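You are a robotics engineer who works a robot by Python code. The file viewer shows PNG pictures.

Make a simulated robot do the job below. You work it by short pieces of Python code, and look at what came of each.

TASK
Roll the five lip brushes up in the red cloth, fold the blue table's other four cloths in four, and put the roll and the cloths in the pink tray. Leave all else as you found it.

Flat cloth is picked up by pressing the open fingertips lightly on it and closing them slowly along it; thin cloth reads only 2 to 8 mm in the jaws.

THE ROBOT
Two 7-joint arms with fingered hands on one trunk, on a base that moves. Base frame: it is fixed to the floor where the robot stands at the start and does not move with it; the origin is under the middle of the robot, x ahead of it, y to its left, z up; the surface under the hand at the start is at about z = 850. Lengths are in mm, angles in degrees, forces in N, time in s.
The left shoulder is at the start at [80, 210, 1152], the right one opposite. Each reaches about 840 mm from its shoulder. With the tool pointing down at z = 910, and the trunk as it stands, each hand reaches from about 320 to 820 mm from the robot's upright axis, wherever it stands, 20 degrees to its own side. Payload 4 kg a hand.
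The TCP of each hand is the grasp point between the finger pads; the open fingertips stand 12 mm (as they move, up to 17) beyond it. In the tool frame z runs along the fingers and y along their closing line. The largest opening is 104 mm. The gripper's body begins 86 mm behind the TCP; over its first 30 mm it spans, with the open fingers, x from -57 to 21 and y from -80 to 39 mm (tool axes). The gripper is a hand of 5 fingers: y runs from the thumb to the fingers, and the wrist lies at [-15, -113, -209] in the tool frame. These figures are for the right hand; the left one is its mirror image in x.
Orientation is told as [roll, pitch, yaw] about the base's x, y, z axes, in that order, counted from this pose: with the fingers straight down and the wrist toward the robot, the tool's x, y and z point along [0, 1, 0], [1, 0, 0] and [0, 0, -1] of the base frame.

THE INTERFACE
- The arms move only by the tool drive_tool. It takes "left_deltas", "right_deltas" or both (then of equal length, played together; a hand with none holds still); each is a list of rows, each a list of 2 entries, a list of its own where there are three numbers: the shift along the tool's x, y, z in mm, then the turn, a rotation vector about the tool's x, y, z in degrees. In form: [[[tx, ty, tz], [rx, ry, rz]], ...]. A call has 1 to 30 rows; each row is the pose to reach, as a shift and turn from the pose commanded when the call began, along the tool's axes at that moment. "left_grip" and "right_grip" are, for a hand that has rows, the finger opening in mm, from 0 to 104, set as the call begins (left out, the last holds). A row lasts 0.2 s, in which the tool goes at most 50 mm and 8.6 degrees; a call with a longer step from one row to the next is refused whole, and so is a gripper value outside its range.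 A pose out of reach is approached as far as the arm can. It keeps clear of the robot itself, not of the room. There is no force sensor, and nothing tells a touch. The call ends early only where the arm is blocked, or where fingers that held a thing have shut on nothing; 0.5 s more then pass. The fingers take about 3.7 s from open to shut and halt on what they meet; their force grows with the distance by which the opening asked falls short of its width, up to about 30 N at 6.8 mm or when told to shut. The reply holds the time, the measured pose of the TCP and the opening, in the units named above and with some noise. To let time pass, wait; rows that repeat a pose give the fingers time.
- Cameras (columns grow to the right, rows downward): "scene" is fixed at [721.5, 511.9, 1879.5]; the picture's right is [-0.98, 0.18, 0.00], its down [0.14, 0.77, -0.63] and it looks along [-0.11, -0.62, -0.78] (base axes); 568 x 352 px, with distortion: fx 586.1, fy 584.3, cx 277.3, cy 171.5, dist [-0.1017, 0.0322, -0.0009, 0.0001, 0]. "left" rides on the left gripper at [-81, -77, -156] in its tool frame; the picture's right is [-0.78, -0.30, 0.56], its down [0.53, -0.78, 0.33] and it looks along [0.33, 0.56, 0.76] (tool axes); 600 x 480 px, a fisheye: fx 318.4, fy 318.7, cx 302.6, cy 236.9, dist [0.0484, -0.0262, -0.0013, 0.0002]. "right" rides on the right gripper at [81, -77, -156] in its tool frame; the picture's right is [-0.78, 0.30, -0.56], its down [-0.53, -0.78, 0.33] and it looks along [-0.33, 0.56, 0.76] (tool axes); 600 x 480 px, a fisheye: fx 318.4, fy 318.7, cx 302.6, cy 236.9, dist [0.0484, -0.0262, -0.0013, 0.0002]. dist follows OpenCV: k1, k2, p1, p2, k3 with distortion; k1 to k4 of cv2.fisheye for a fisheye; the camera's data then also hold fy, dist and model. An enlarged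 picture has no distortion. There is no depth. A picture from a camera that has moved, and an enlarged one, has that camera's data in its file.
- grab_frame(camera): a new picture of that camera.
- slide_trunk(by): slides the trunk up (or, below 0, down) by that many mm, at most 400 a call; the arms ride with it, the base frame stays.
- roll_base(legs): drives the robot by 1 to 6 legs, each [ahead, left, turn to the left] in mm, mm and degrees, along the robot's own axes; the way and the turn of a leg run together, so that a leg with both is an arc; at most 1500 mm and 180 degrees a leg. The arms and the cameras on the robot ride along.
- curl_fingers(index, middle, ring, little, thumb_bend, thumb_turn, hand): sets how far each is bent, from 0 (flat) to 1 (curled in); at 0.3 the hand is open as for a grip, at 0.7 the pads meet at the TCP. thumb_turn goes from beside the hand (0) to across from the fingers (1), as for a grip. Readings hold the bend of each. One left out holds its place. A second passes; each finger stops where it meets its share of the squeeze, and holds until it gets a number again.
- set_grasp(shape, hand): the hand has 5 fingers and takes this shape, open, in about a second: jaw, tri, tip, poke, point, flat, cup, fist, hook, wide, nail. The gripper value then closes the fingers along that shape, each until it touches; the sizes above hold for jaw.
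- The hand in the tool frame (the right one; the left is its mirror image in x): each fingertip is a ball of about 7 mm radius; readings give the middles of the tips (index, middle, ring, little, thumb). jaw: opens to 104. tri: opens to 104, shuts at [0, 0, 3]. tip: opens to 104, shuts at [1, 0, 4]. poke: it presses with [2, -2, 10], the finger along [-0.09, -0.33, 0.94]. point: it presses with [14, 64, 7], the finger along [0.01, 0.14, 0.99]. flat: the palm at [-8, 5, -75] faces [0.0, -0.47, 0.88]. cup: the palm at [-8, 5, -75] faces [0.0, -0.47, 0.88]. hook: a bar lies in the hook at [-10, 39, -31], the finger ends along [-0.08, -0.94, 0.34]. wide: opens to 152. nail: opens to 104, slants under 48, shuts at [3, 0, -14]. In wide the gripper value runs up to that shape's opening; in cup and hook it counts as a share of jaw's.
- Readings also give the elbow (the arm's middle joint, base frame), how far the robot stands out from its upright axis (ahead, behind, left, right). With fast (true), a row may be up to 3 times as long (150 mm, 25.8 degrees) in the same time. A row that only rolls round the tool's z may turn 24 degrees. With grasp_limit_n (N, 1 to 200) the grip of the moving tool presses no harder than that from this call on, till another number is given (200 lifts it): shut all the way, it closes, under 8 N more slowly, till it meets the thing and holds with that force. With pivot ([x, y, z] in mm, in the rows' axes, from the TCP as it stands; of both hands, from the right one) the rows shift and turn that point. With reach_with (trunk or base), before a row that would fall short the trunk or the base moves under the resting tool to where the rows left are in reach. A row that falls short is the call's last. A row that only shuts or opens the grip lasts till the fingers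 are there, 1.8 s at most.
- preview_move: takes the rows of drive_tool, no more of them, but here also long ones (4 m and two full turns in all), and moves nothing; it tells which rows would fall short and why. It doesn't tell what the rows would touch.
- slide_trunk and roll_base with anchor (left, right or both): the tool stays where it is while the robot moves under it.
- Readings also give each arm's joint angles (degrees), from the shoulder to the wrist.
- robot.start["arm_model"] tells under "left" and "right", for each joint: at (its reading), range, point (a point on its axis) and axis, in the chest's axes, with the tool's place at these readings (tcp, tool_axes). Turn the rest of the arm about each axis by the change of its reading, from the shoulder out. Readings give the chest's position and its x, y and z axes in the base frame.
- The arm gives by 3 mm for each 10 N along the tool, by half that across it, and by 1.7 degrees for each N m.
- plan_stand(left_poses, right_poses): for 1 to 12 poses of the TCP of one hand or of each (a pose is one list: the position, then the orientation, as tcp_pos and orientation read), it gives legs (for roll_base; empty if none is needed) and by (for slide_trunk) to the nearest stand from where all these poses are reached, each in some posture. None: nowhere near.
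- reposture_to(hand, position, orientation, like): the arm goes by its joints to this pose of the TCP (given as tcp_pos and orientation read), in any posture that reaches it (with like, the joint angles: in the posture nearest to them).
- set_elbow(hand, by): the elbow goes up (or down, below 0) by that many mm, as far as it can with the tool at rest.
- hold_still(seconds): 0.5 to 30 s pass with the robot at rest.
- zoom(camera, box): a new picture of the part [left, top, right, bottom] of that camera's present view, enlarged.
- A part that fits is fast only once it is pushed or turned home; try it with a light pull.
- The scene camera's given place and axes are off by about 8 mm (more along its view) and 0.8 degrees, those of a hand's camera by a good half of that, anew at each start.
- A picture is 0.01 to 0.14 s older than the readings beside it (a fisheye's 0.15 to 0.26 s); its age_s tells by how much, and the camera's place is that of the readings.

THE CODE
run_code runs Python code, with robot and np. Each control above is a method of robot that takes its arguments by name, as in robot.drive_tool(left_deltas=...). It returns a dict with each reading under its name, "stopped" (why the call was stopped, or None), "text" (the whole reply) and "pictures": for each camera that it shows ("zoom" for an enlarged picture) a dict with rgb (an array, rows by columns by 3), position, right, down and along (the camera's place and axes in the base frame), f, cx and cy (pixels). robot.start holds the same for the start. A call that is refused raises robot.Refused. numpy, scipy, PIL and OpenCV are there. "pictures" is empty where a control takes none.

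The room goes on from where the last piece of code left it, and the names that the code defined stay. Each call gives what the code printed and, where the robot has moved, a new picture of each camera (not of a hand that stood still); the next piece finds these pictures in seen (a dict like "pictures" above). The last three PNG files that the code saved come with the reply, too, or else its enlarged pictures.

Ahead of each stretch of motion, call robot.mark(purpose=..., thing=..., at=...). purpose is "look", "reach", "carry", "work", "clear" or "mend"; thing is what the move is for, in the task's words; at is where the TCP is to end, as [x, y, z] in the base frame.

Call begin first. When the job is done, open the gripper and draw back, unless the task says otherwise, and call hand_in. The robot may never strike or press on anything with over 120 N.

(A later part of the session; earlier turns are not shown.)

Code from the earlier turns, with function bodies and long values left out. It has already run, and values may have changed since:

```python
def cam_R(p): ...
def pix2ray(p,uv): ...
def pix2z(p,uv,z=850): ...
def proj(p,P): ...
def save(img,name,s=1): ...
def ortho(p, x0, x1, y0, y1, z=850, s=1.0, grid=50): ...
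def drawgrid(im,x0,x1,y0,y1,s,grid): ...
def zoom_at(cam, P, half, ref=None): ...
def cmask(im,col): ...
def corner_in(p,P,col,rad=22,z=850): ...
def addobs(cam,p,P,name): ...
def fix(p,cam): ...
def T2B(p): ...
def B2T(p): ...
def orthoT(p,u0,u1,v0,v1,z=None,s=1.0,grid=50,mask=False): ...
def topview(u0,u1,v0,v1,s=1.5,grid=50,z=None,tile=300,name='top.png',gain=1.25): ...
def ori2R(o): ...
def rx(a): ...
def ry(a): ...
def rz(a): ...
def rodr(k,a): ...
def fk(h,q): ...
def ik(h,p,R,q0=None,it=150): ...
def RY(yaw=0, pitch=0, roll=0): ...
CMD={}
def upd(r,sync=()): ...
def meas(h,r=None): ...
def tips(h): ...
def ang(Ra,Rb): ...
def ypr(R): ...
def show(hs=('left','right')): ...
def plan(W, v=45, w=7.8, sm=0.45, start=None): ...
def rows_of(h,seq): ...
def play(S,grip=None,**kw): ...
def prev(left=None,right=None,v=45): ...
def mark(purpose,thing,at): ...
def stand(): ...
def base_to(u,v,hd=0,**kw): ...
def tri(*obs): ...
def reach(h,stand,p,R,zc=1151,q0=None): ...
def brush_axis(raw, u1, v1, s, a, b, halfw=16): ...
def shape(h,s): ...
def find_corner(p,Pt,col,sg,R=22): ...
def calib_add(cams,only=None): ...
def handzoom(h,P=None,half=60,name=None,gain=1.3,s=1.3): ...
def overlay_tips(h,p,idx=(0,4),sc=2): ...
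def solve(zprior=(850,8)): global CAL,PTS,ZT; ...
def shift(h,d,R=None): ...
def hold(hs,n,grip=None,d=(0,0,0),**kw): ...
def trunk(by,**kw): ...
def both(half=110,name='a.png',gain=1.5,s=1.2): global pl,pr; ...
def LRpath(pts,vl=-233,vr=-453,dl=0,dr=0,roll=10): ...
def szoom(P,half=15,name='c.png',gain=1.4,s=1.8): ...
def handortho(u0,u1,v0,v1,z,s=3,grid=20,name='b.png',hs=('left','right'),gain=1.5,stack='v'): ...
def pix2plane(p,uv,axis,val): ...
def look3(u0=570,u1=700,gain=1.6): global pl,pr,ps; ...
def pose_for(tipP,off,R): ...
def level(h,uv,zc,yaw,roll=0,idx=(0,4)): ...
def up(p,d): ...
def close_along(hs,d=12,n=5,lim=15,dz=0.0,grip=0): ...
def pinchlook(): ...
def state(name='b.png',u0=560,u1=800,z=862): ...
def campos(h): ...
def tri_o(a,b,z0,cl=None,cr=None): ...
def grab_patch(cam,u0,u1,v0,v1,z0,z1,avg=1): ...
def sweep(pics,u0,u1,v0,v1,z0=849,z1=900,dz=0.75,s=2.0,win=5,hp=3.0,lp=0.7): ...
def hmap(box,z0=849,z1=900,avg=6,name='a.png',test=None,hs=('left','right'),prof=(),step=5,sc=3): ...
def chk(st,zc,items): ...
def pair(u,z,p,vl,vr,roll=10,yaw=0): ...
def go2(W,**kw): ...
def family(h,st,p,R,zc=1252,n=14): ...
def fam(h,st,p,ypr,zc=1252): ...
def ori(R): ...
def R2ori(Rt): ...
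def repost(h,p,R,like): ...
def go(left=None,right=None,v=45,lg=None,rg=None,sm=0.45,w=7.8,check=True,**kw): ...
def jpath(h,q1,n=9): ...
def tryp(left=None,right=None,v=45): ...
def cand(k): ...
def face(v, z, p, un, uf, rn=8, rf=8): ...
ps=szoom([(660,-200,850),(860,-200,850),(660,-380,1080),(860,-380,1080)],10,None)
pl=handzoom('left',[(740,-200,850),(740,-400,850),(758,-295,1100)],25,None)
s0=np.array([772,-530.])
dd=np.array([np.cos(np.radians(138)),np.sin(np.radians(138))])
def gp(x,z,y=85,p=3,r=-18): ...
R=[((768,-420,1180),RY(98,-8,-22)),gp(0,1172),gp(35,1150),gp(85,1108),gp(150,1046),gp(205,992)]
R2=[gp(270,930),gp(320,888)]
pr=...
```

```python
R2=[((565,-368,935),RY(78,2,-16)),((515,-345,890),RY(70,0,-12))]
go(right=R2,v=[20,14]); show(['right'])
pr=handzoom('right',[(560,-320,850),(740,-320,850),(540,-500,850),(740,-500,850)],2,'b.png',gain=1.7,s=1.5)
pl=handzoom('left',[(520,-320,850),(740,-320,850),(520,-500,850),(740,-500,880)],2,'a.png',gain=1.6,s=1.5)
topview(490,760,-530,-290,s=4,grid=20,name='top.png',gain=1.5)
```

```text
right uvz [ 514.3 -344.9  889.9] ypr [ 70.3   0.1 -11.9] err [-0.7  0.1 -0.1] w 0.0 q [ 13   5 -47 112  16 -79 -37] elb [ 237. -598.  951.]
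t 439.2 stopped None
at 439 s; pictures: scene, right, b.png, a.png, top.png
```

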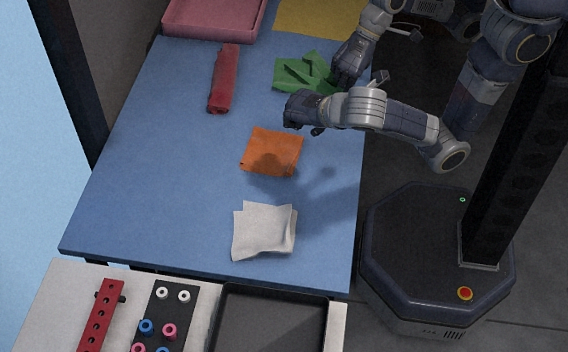

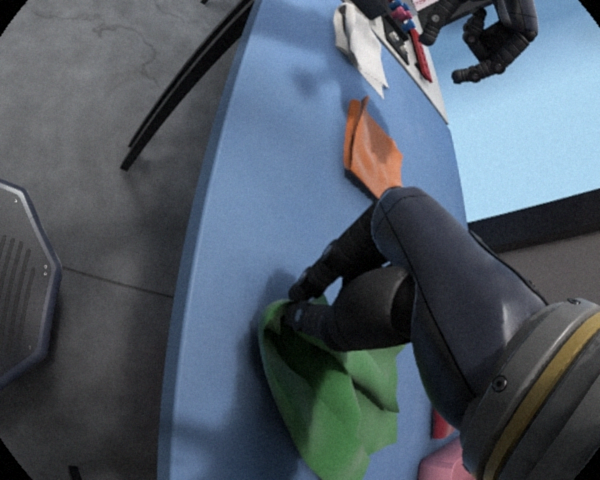

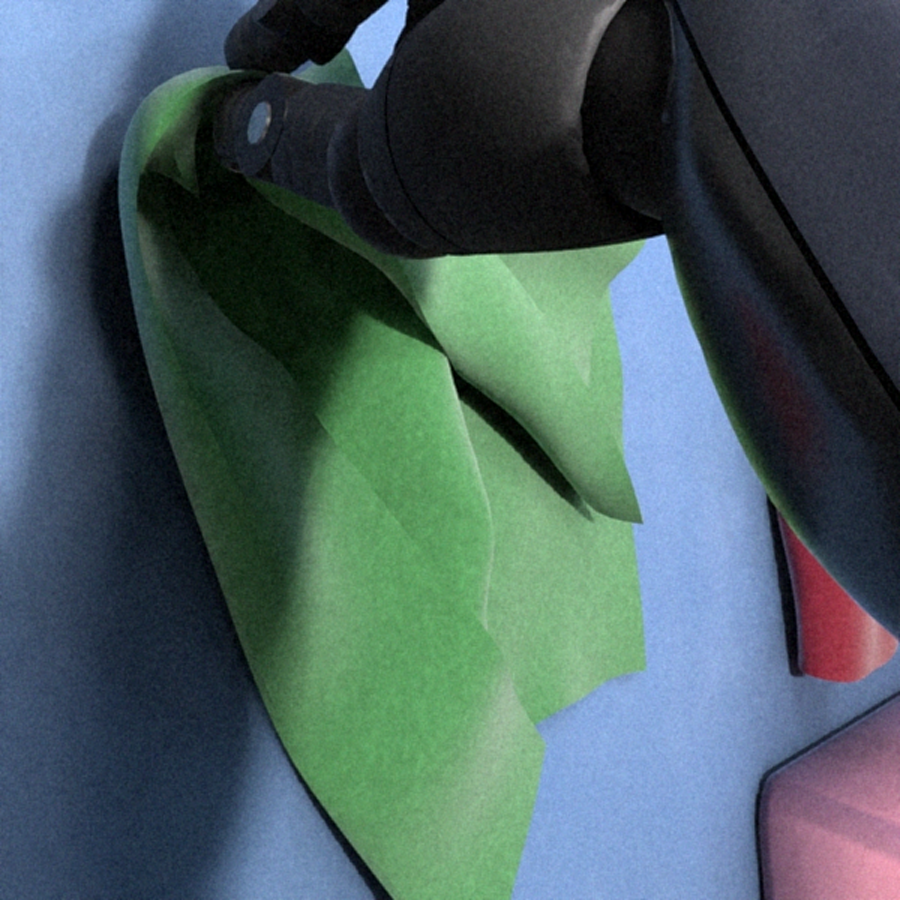

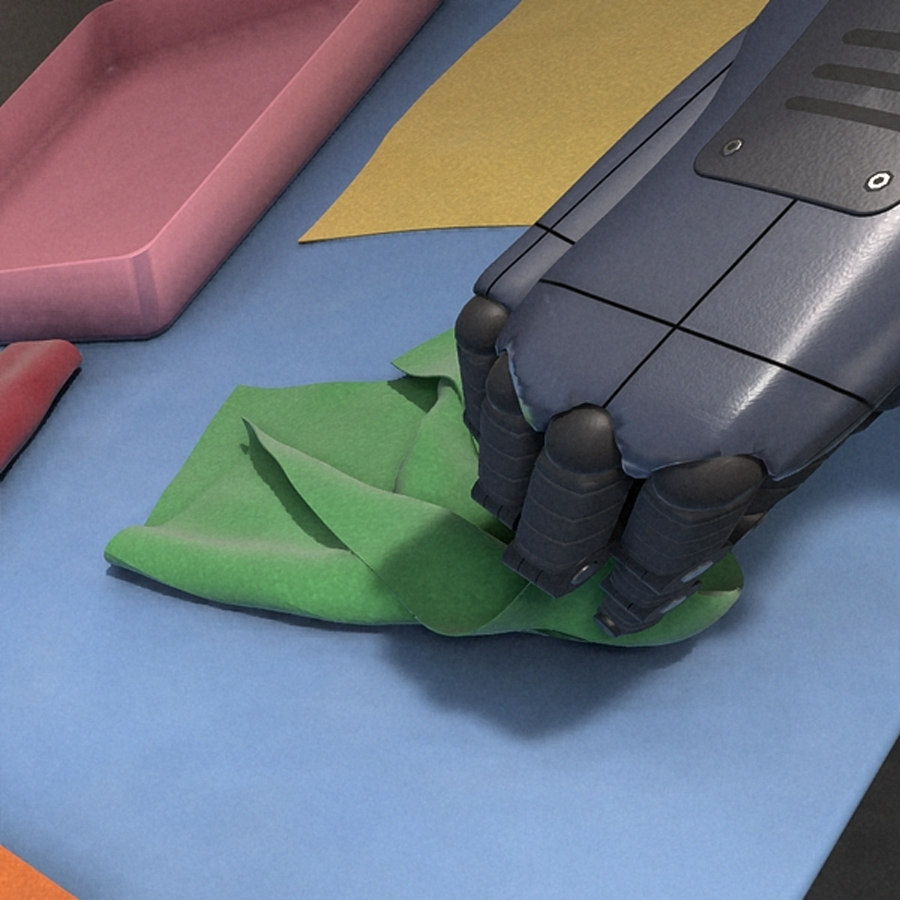

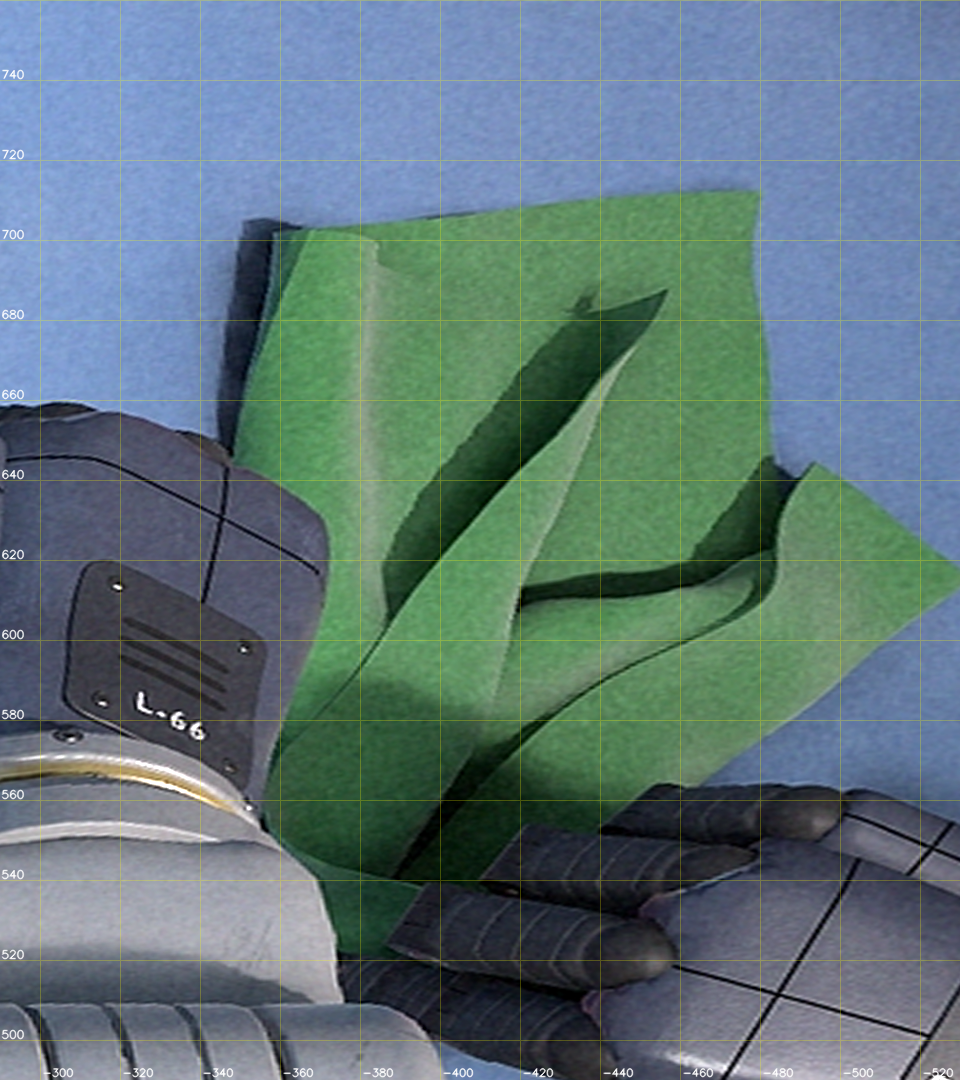

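```python
print(tri((pl,(245/1.5,420/1.5)),(pr,(641/1.5,521/1.5))))
box=[(620,-390,850),(715,-390,850),(620,-470,850),(715,-470,885)]
pr2=handzoom('right',box,2,'b.png',gain=1.7)
pl2=handzoom('left',box,2,'a.png',gain=1.6)
ps2=szoom(box,4,'c.png',gain=1.5)
```

```text
(array([ 683.5, -434.7,  866.6]), [0.7, 0.7])
at 439 s; pictures: b.png, a.png, c.png
```

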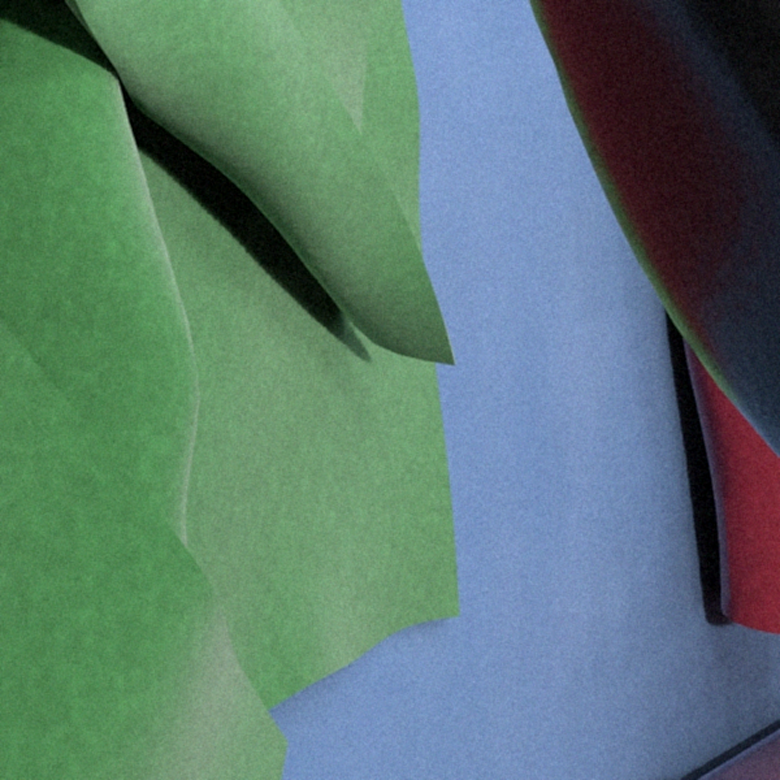

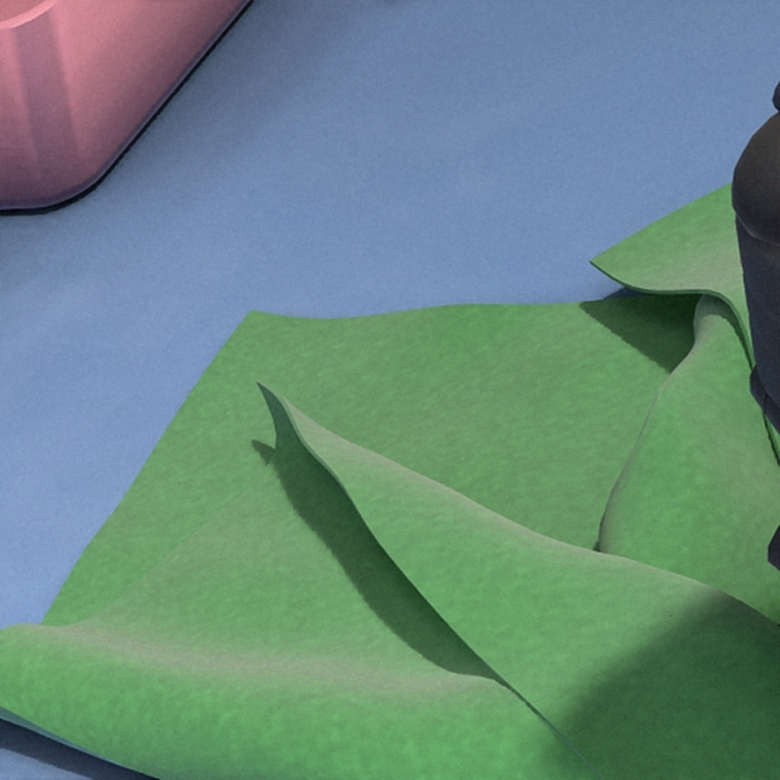

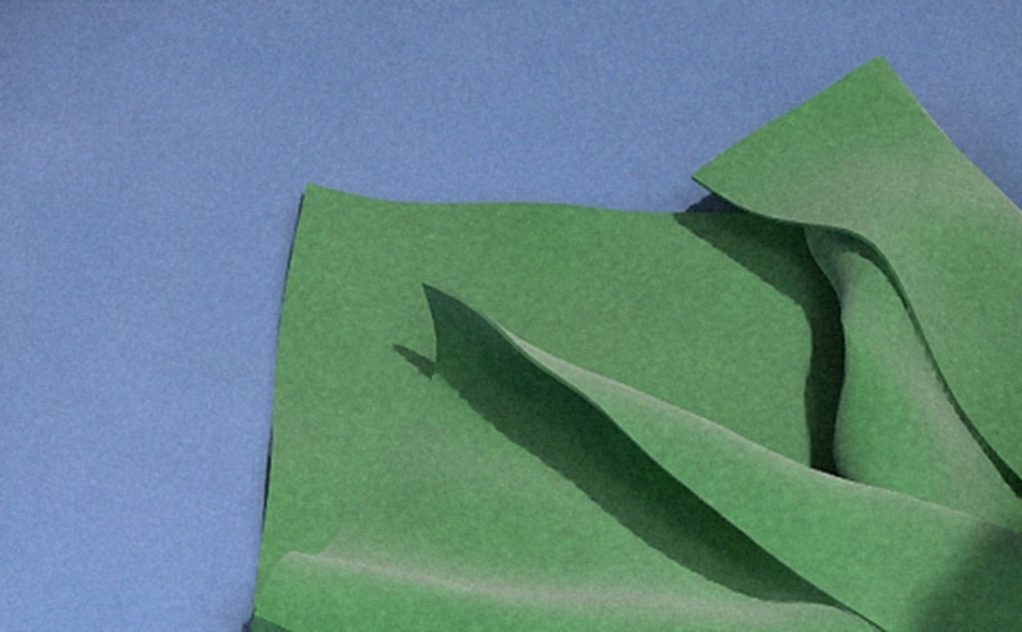

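```python
a=(np.array([670,-429,865.5]),RY(-105,0,0))
L=[((640,-200,985),RY(-60,-6,-4)),((675,-340,960),RY(-95,0,0)),up(a,40)]
pR=CMD['right'][0]
R=[(pR,RY(66,-6,-18)),(pR,RY(62,-12,-25)),(pR,RY(62,-12,-25))]
print(tryp(L+[a],R+R[-1:]))
mark('reach','corner of the green cloth',a[0])
go(L,R,v=[36,34,22],lg=27); show()
pr2=handzoom('right',box,2,'b.png',gain=1.7)
pl2=handzoom('left',box,2,'a.png',gain=1.6)
handortho(620,720,-480,-380,864,s=6,grid=10,name='c.png',stack='h',gain=1.7)
```

```text
(13, 'every row is in reach')
left uvz [ 669.7 -429.5  905.6] ypr [-1.051e+02 -1.000e-01  2.000e-01] err [-0.3 -0.5  0.1] w 27.4 q [-12  51 -16  50  49 -92 -77] elb [ 446. -199. 1047.]
right uvz [ 514.3 -345.4  890.4] ypr [ 62.1 -11.8 -25.1] err [-0.7 -0.4  0.4] w 0.0 q [ 14 -20 -45 117  -2 -50 -45] elb [ 115. -567.  972.]
t 442.8 stopped None
at 443 s; pictures: scene, right, left, b.png, a.png, c.png
```

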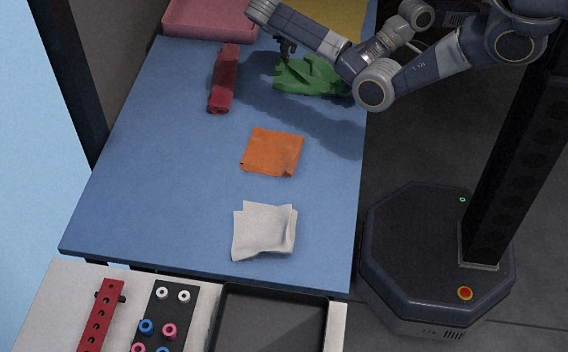

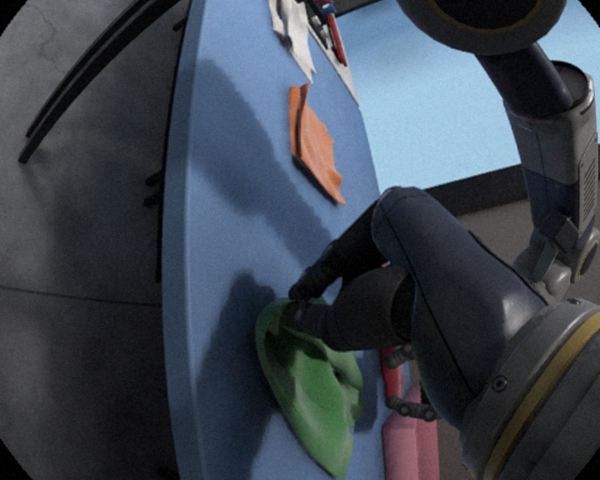

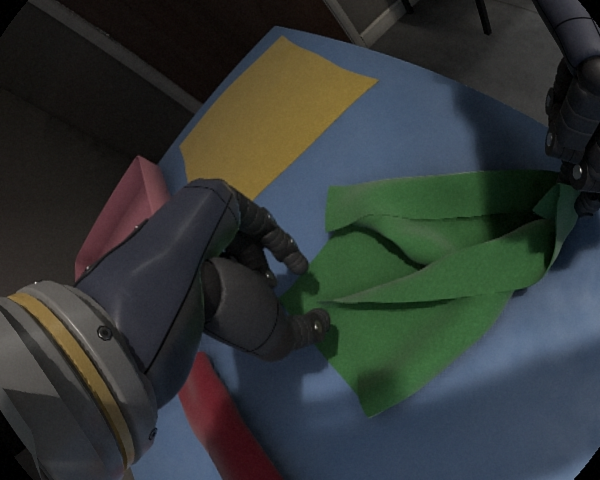

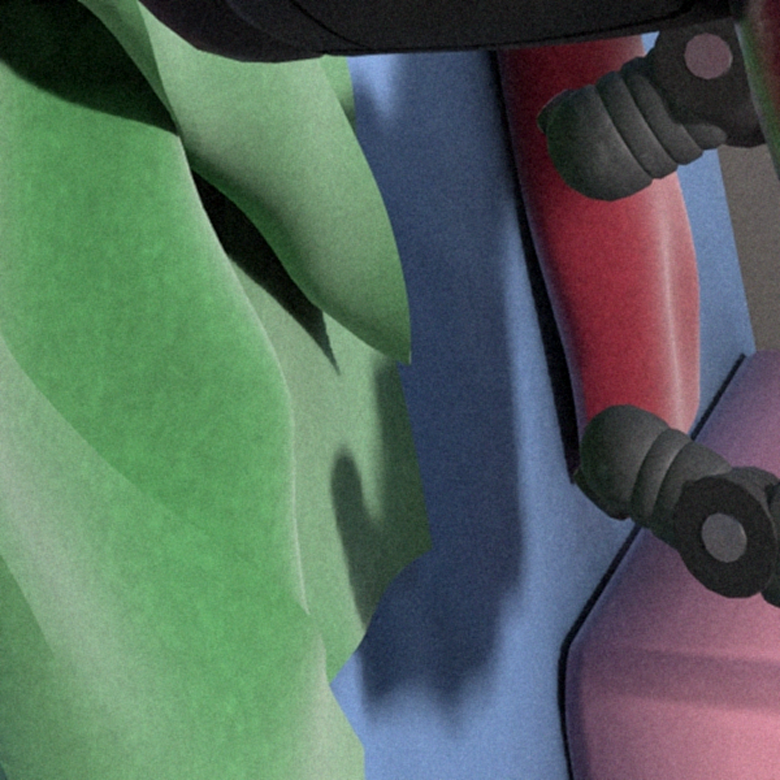

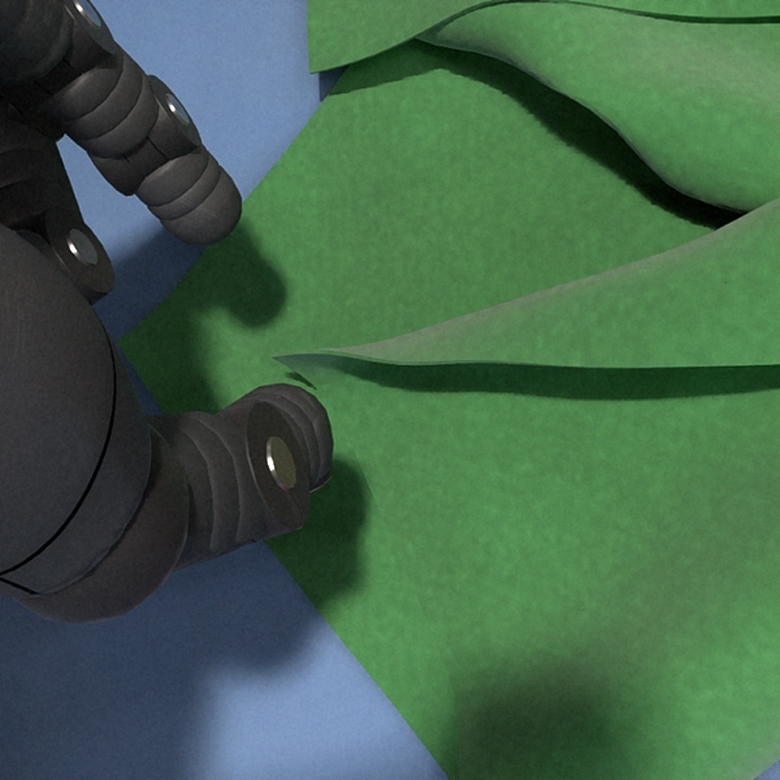

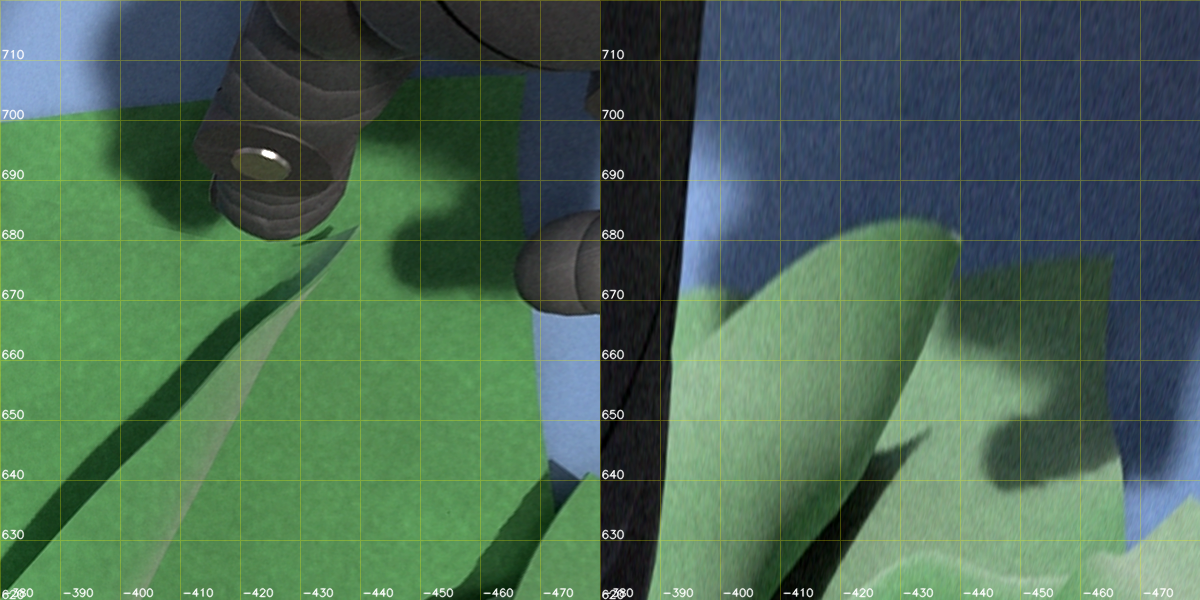

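```python
a=(np.array([668.5,-427,864.3]),RY(-113,0,0))
go(left=[up(a,14),a],v=[14,6]); show(['left']); print(tips('left')[[0,4]].round(1))
hold(['left'],5,0,grasp_limit_n=10); show(['left']); print(tips('left')[[0,4]].round(1))
pr2=handzoom('right',box,2,'b.png',gain=1.7)
pl2=handzoom('left',box,2,'a.png',gain=1.6)
```

```text
left uvz [ 668.6 -427.5  863.9] ypr [-1.128e+02 -1.000e-01 -1.000e-01] err [ 0.1 -0.5 -0.4] w 27.4 q [-13  53 -17  39  51 -90 -89] elb [ 451. -205. 1054.]
t 444.2 stopped None
[[ 660.4 -446.6  859.4]
 [ 677.4 -407.7  861. ]]
left uvz [ 668.7 -427.3  864.1] ypr [-1.128e+02 -1.000e-01  0.000e+00] err [ 0.2 -0.3 -0.2] w 0.0 q [-13  53 -17  39  51 -90 -90] elb [ 451. -205. 1054.]
t 447.3 stopped None
[[ 664.1 -429.8  860.5]
 [ 671.9 -422.   859.9]]
at 447 s; pictures: scene, left, b.png, a.png
```

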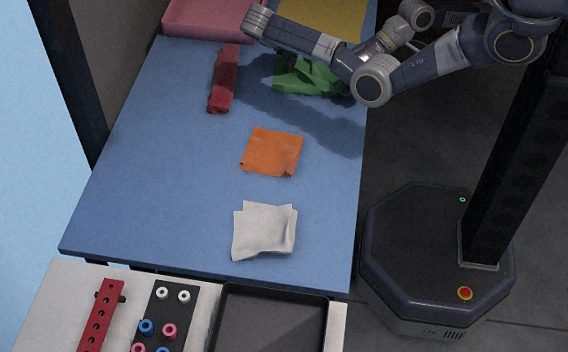

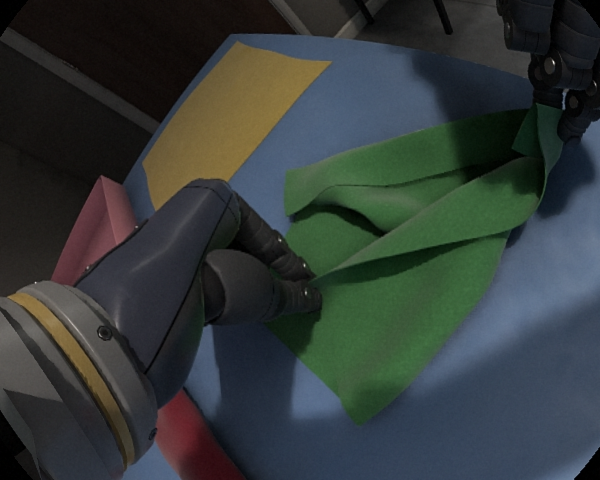

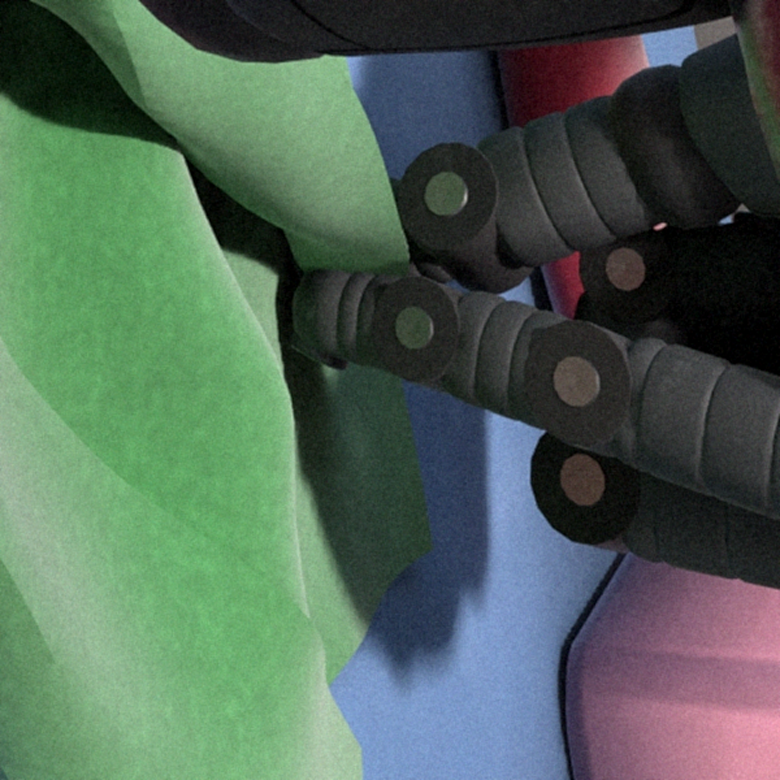

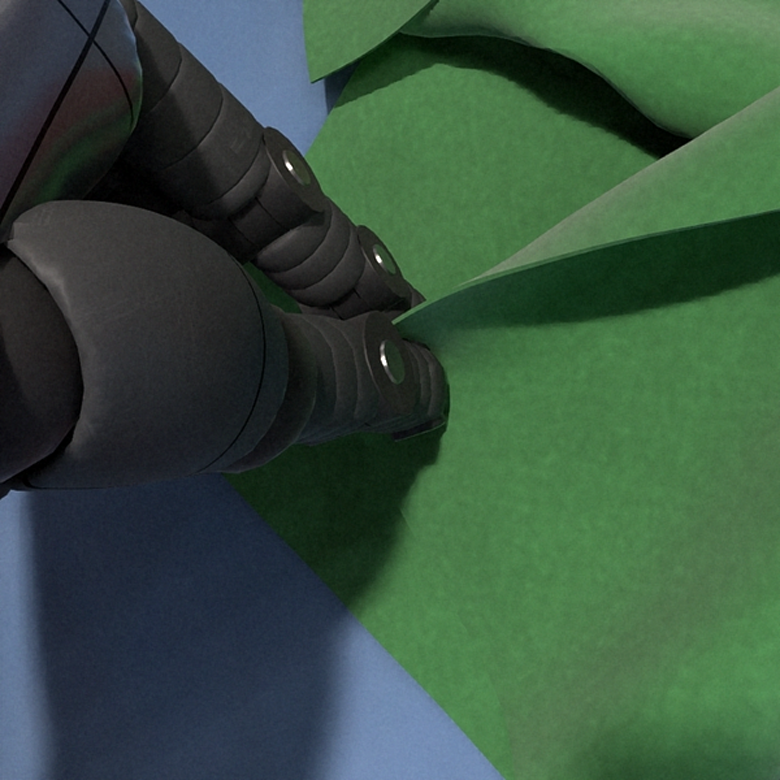

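```python
L=[((672,-420,890),RY(-108,0,0)),((692,-378,940),RY(-80,-2,0)),((702,-325,1015),RY(-45,-8,-3)),((722,-303,1085),RY(-15,-13,-6)),((750,-295,1112),RY(0,-15,-6))]
R=[((514,-362,905),RY(63,-11,-24)),((525,-425,945),RY(68,-8,-20)),((585,-482,1015),RY(78,-6,-16)),((685,-497,1085),RY(86,-5,-14)),((750,-493,1112),RY(90,-5,-12))]
for l,r in zip(L,R): print(np.linalg.norm(np.array(l[0])-r[0]).round(0),end=' ')
mark('work','spread the green cloth',R[-1][0])
go(L,R,v=[14,22,26,26,22]); show()
handzoom('left',[(750,-260,860),(750,-530,860),(750,-300,1105),(750,-520,1120)],25,'a.png',gain=1.5)
handzoom('right',[(750,-260,860),(750,-530,860),(750,-290,1110),(750,-490,1110)],25,'b.png',gain=1.5)
szoom([(680,-250,850),(830,-250,850),(680,-480,1000),(830,-480,1000)],10,'c.png',gain=1.4)
```

```text
169.0 174.0 196.0 197.0 198.0 left uvz [ 749.8 -295.8 1112.3] ypr [  0.  -14.9  -5.9] err [-0.2 -0.8  0.3] w 0.0 q [-10  47  -8  97  -4 -92  17] elb [ 433. -193. 1032.]
right uvz [ 749.8 -492.9 1111.9] ypr [ 90.1  -5.3 -11.8] err [-0.2  0.1 -0.1] w 0.0 q [  15   68  -19   62   64 -104  -69] elb [ 488. -657. 1119.]
t 451.6 stopped None
at 454 s; pictures: scene, right, left, a.png, b.png, c.png
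```

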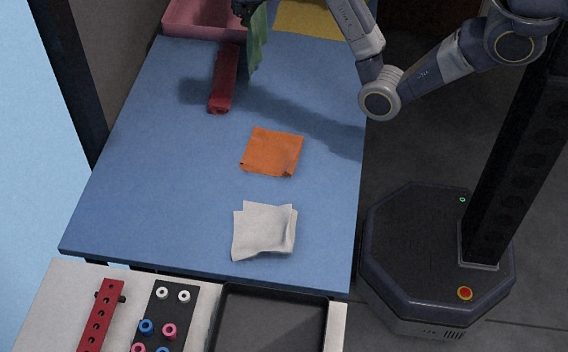

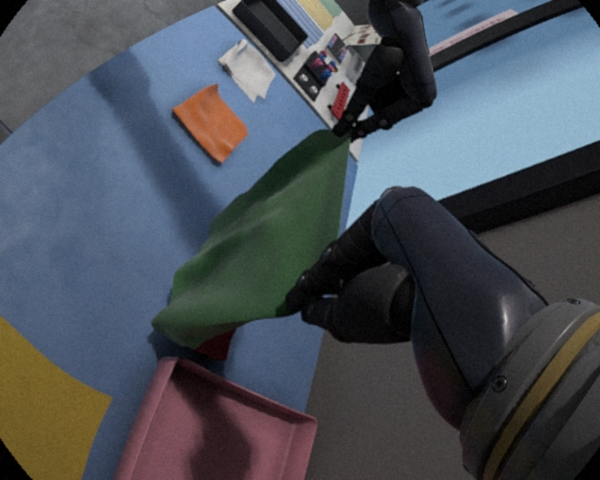

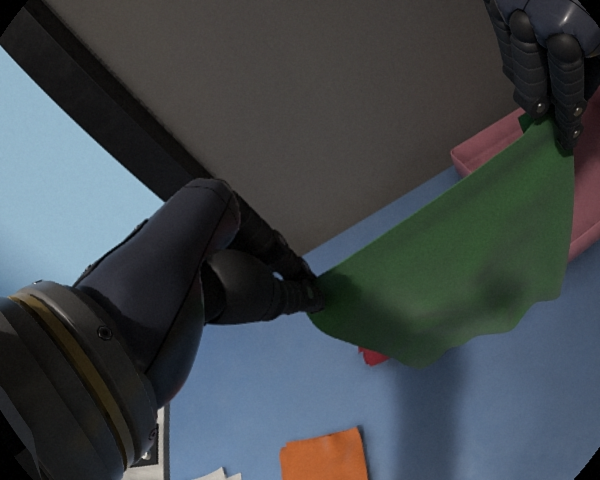

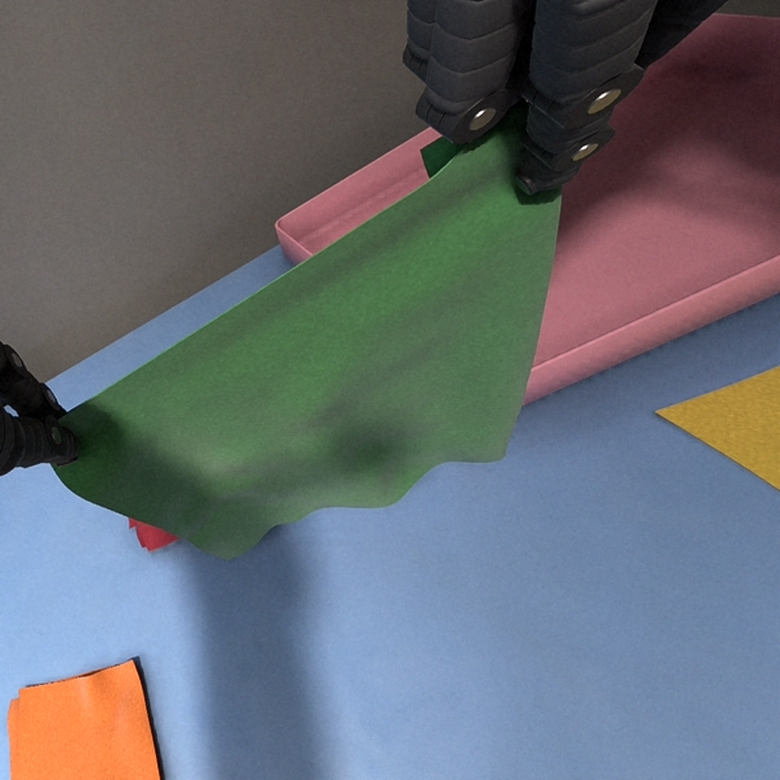

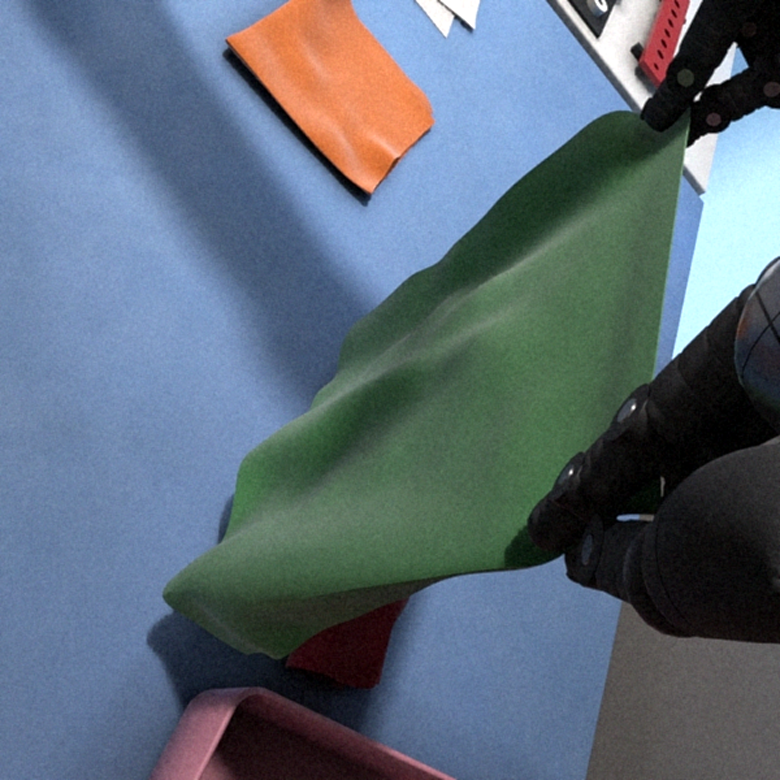

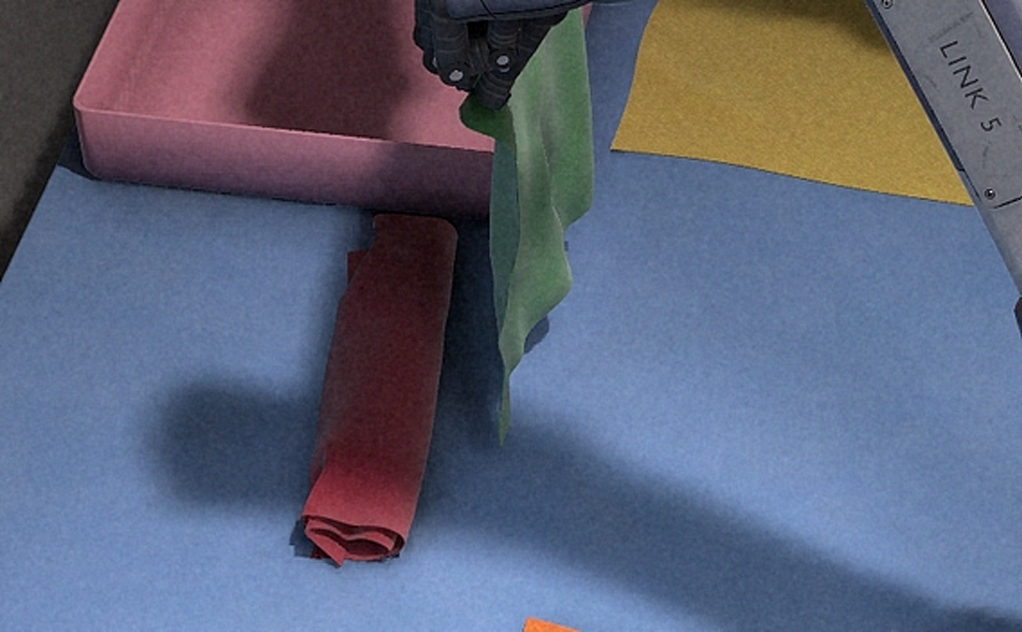

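```python
def gl(u,z,pl=-18,yr=90,pr=-3): return ((u,-295,z),RY(0,pl,-6)),((u,-493,z),RY(yr,pr,-14))
W=[gl(768,1100,-15),gl(735,1072),gl(685,1026),gl(620,962),gl(565,910,-22,80,2),gl(530,884,-25,72,6)]
mark('work','spread the green cloth',W[-1][1][0])
go2(W,v=[12,20,26,26,20,12]); show()
both(100)
handortho(470,790,-560,-230,853,s=2,grid=20,name='b.png',gain=1.5,stack='h')
szoom([(490,-250,850),(790,-250,850),(490,-560,850),(790,-560,900)],10,'c.png',gain=1.4)
```

```text
left uvz [ 530.1 -295.7  884. ] ypr [  0.  -25.   -6.2] err [ 0.1 -0.7 -0. ] w 0.0 q [-12 -29 -18 119 -43 -36  46] elb [  73. -121.  996.]
right uvz [ 528.9 -492.6  884.6] ypr [ 72.    5.9 -13.8] err [-1.1  0.4  0.6] w 0.0 q [ 27   0 -30 117  24 -93 -68] elb [ 207. -581.  950.]
t 458.7 stopped None
at 460 s; pictures: scene, right, left, a.png, b.png, c.png
```

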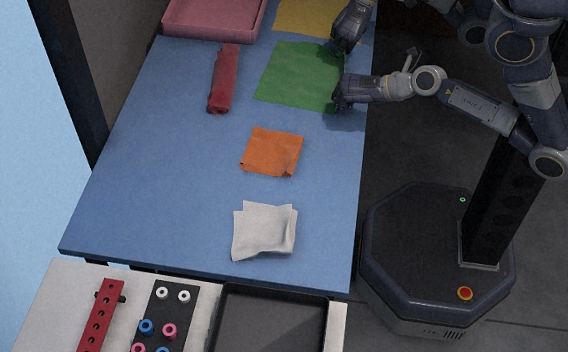

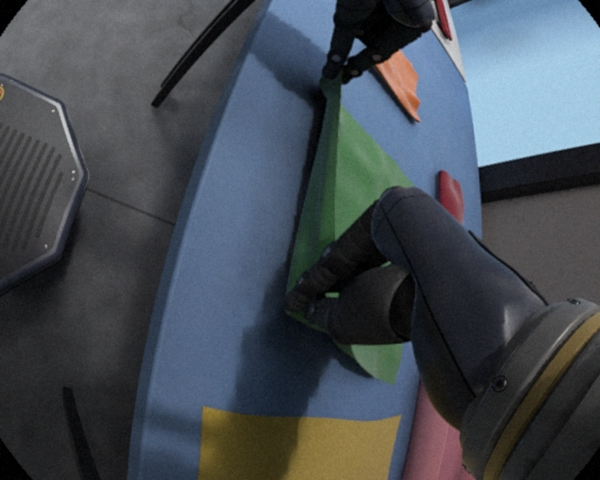

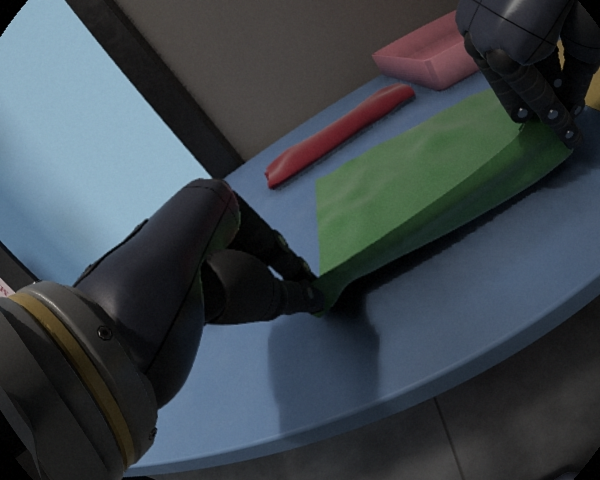

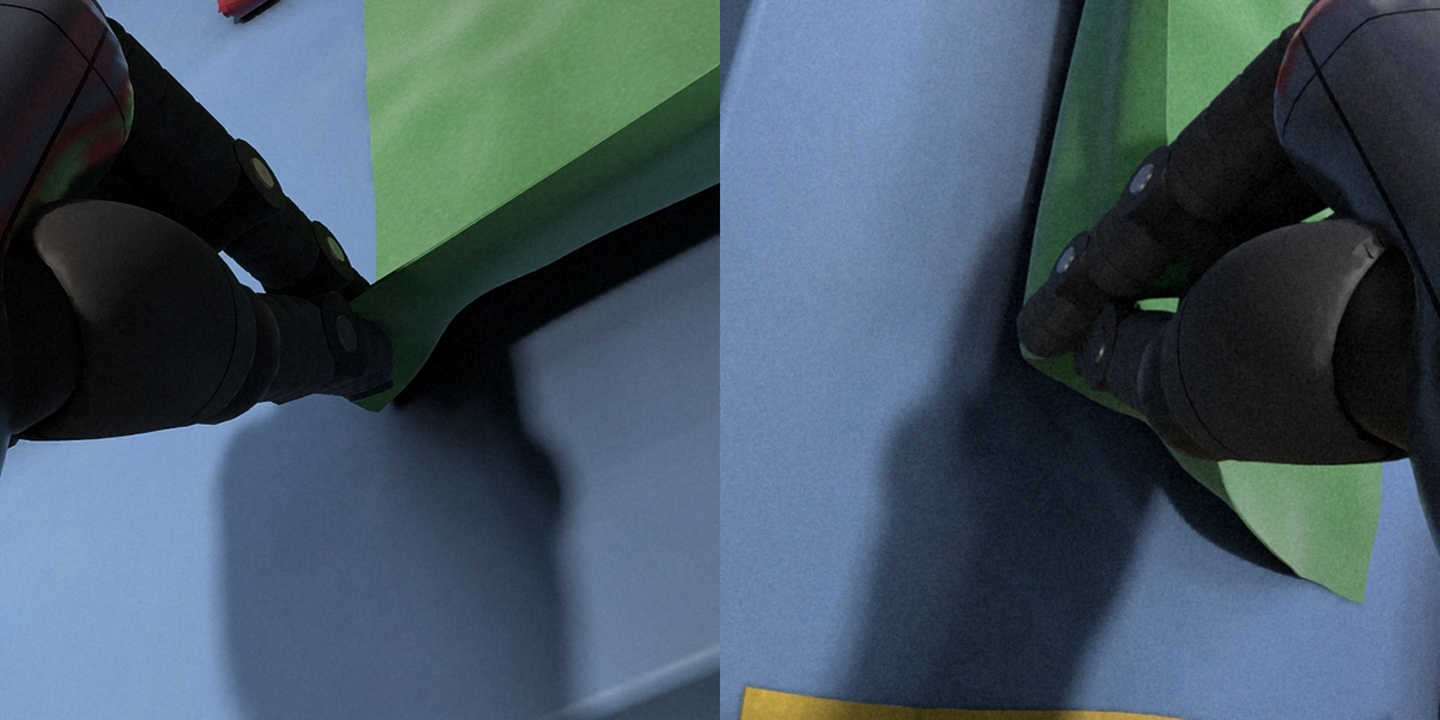

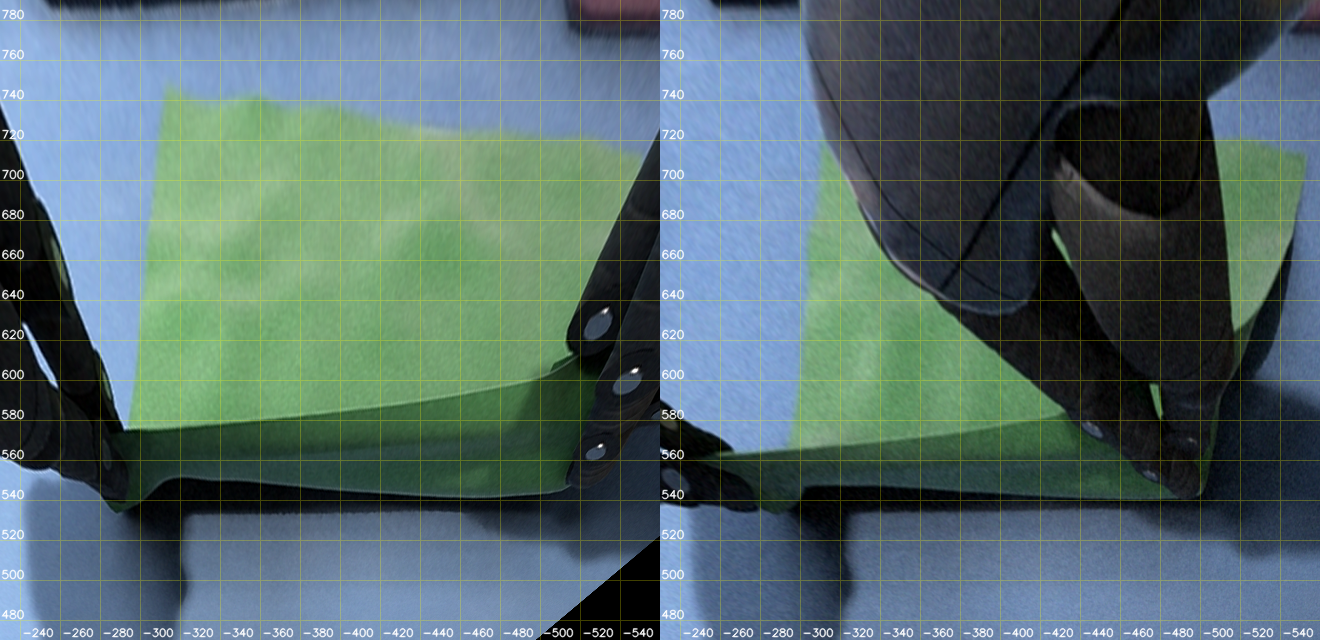

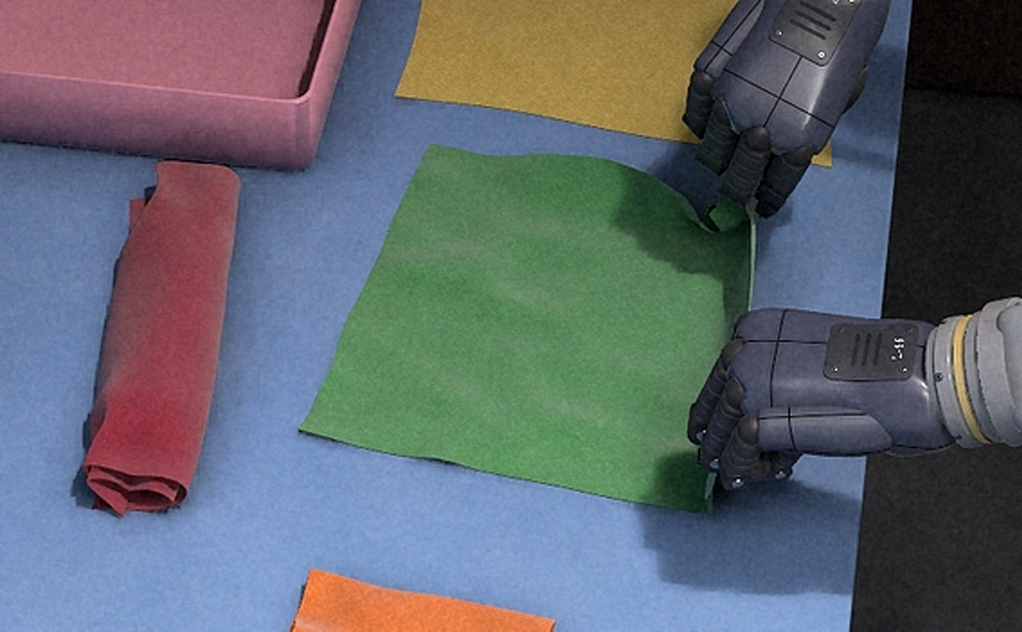

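```python
go([((512,-290,869),RY(-6,-30,-6))],[((503,-488,869),RY(66,4,-18))],v=7)
mark('clear','green cloth',(590,-520,950))
hold(['left','right'],4,30,d=(-12,0,3),grasp_limit_n=200)
L=[shift('left',(-10,2,22)),((555,-295,940),RY(-7,-12,-8)),((618,-310,950),RY(-8,0.5,-10))]
R=[shift('right',(-8,-4,22)),((535,-505,940),RY(32,0,-4)),((588,-520,950),RY(-8,-0.5,10))]
go(L,R,v=[14,30,30]); show()
handortho(450,770,-580,-250,853,s=2,grid=20,name='b.png',gain=1.5,stack='h')
```

```text
left uvz [ 619.  -309.7  950. ] ypr [ -7.9   0.4 -10. ] err [ 1.   0.3 -0. ] w 32.1 q [-23  17   8 110   1 -90  10] elb [ 292. -192.  958.]
right uvz [ 588.4 -520.2  950. ] ypr [-8.  -0.7  9.9] err [ 0.4 -0.2 -0. ] w 29.3 q [ 26   8 -35 122   1 -90  22] elb [ 247. -603.  951.]
t 466.7 stopped None
at 467 s; pictures: scene, right, left, b.png
```

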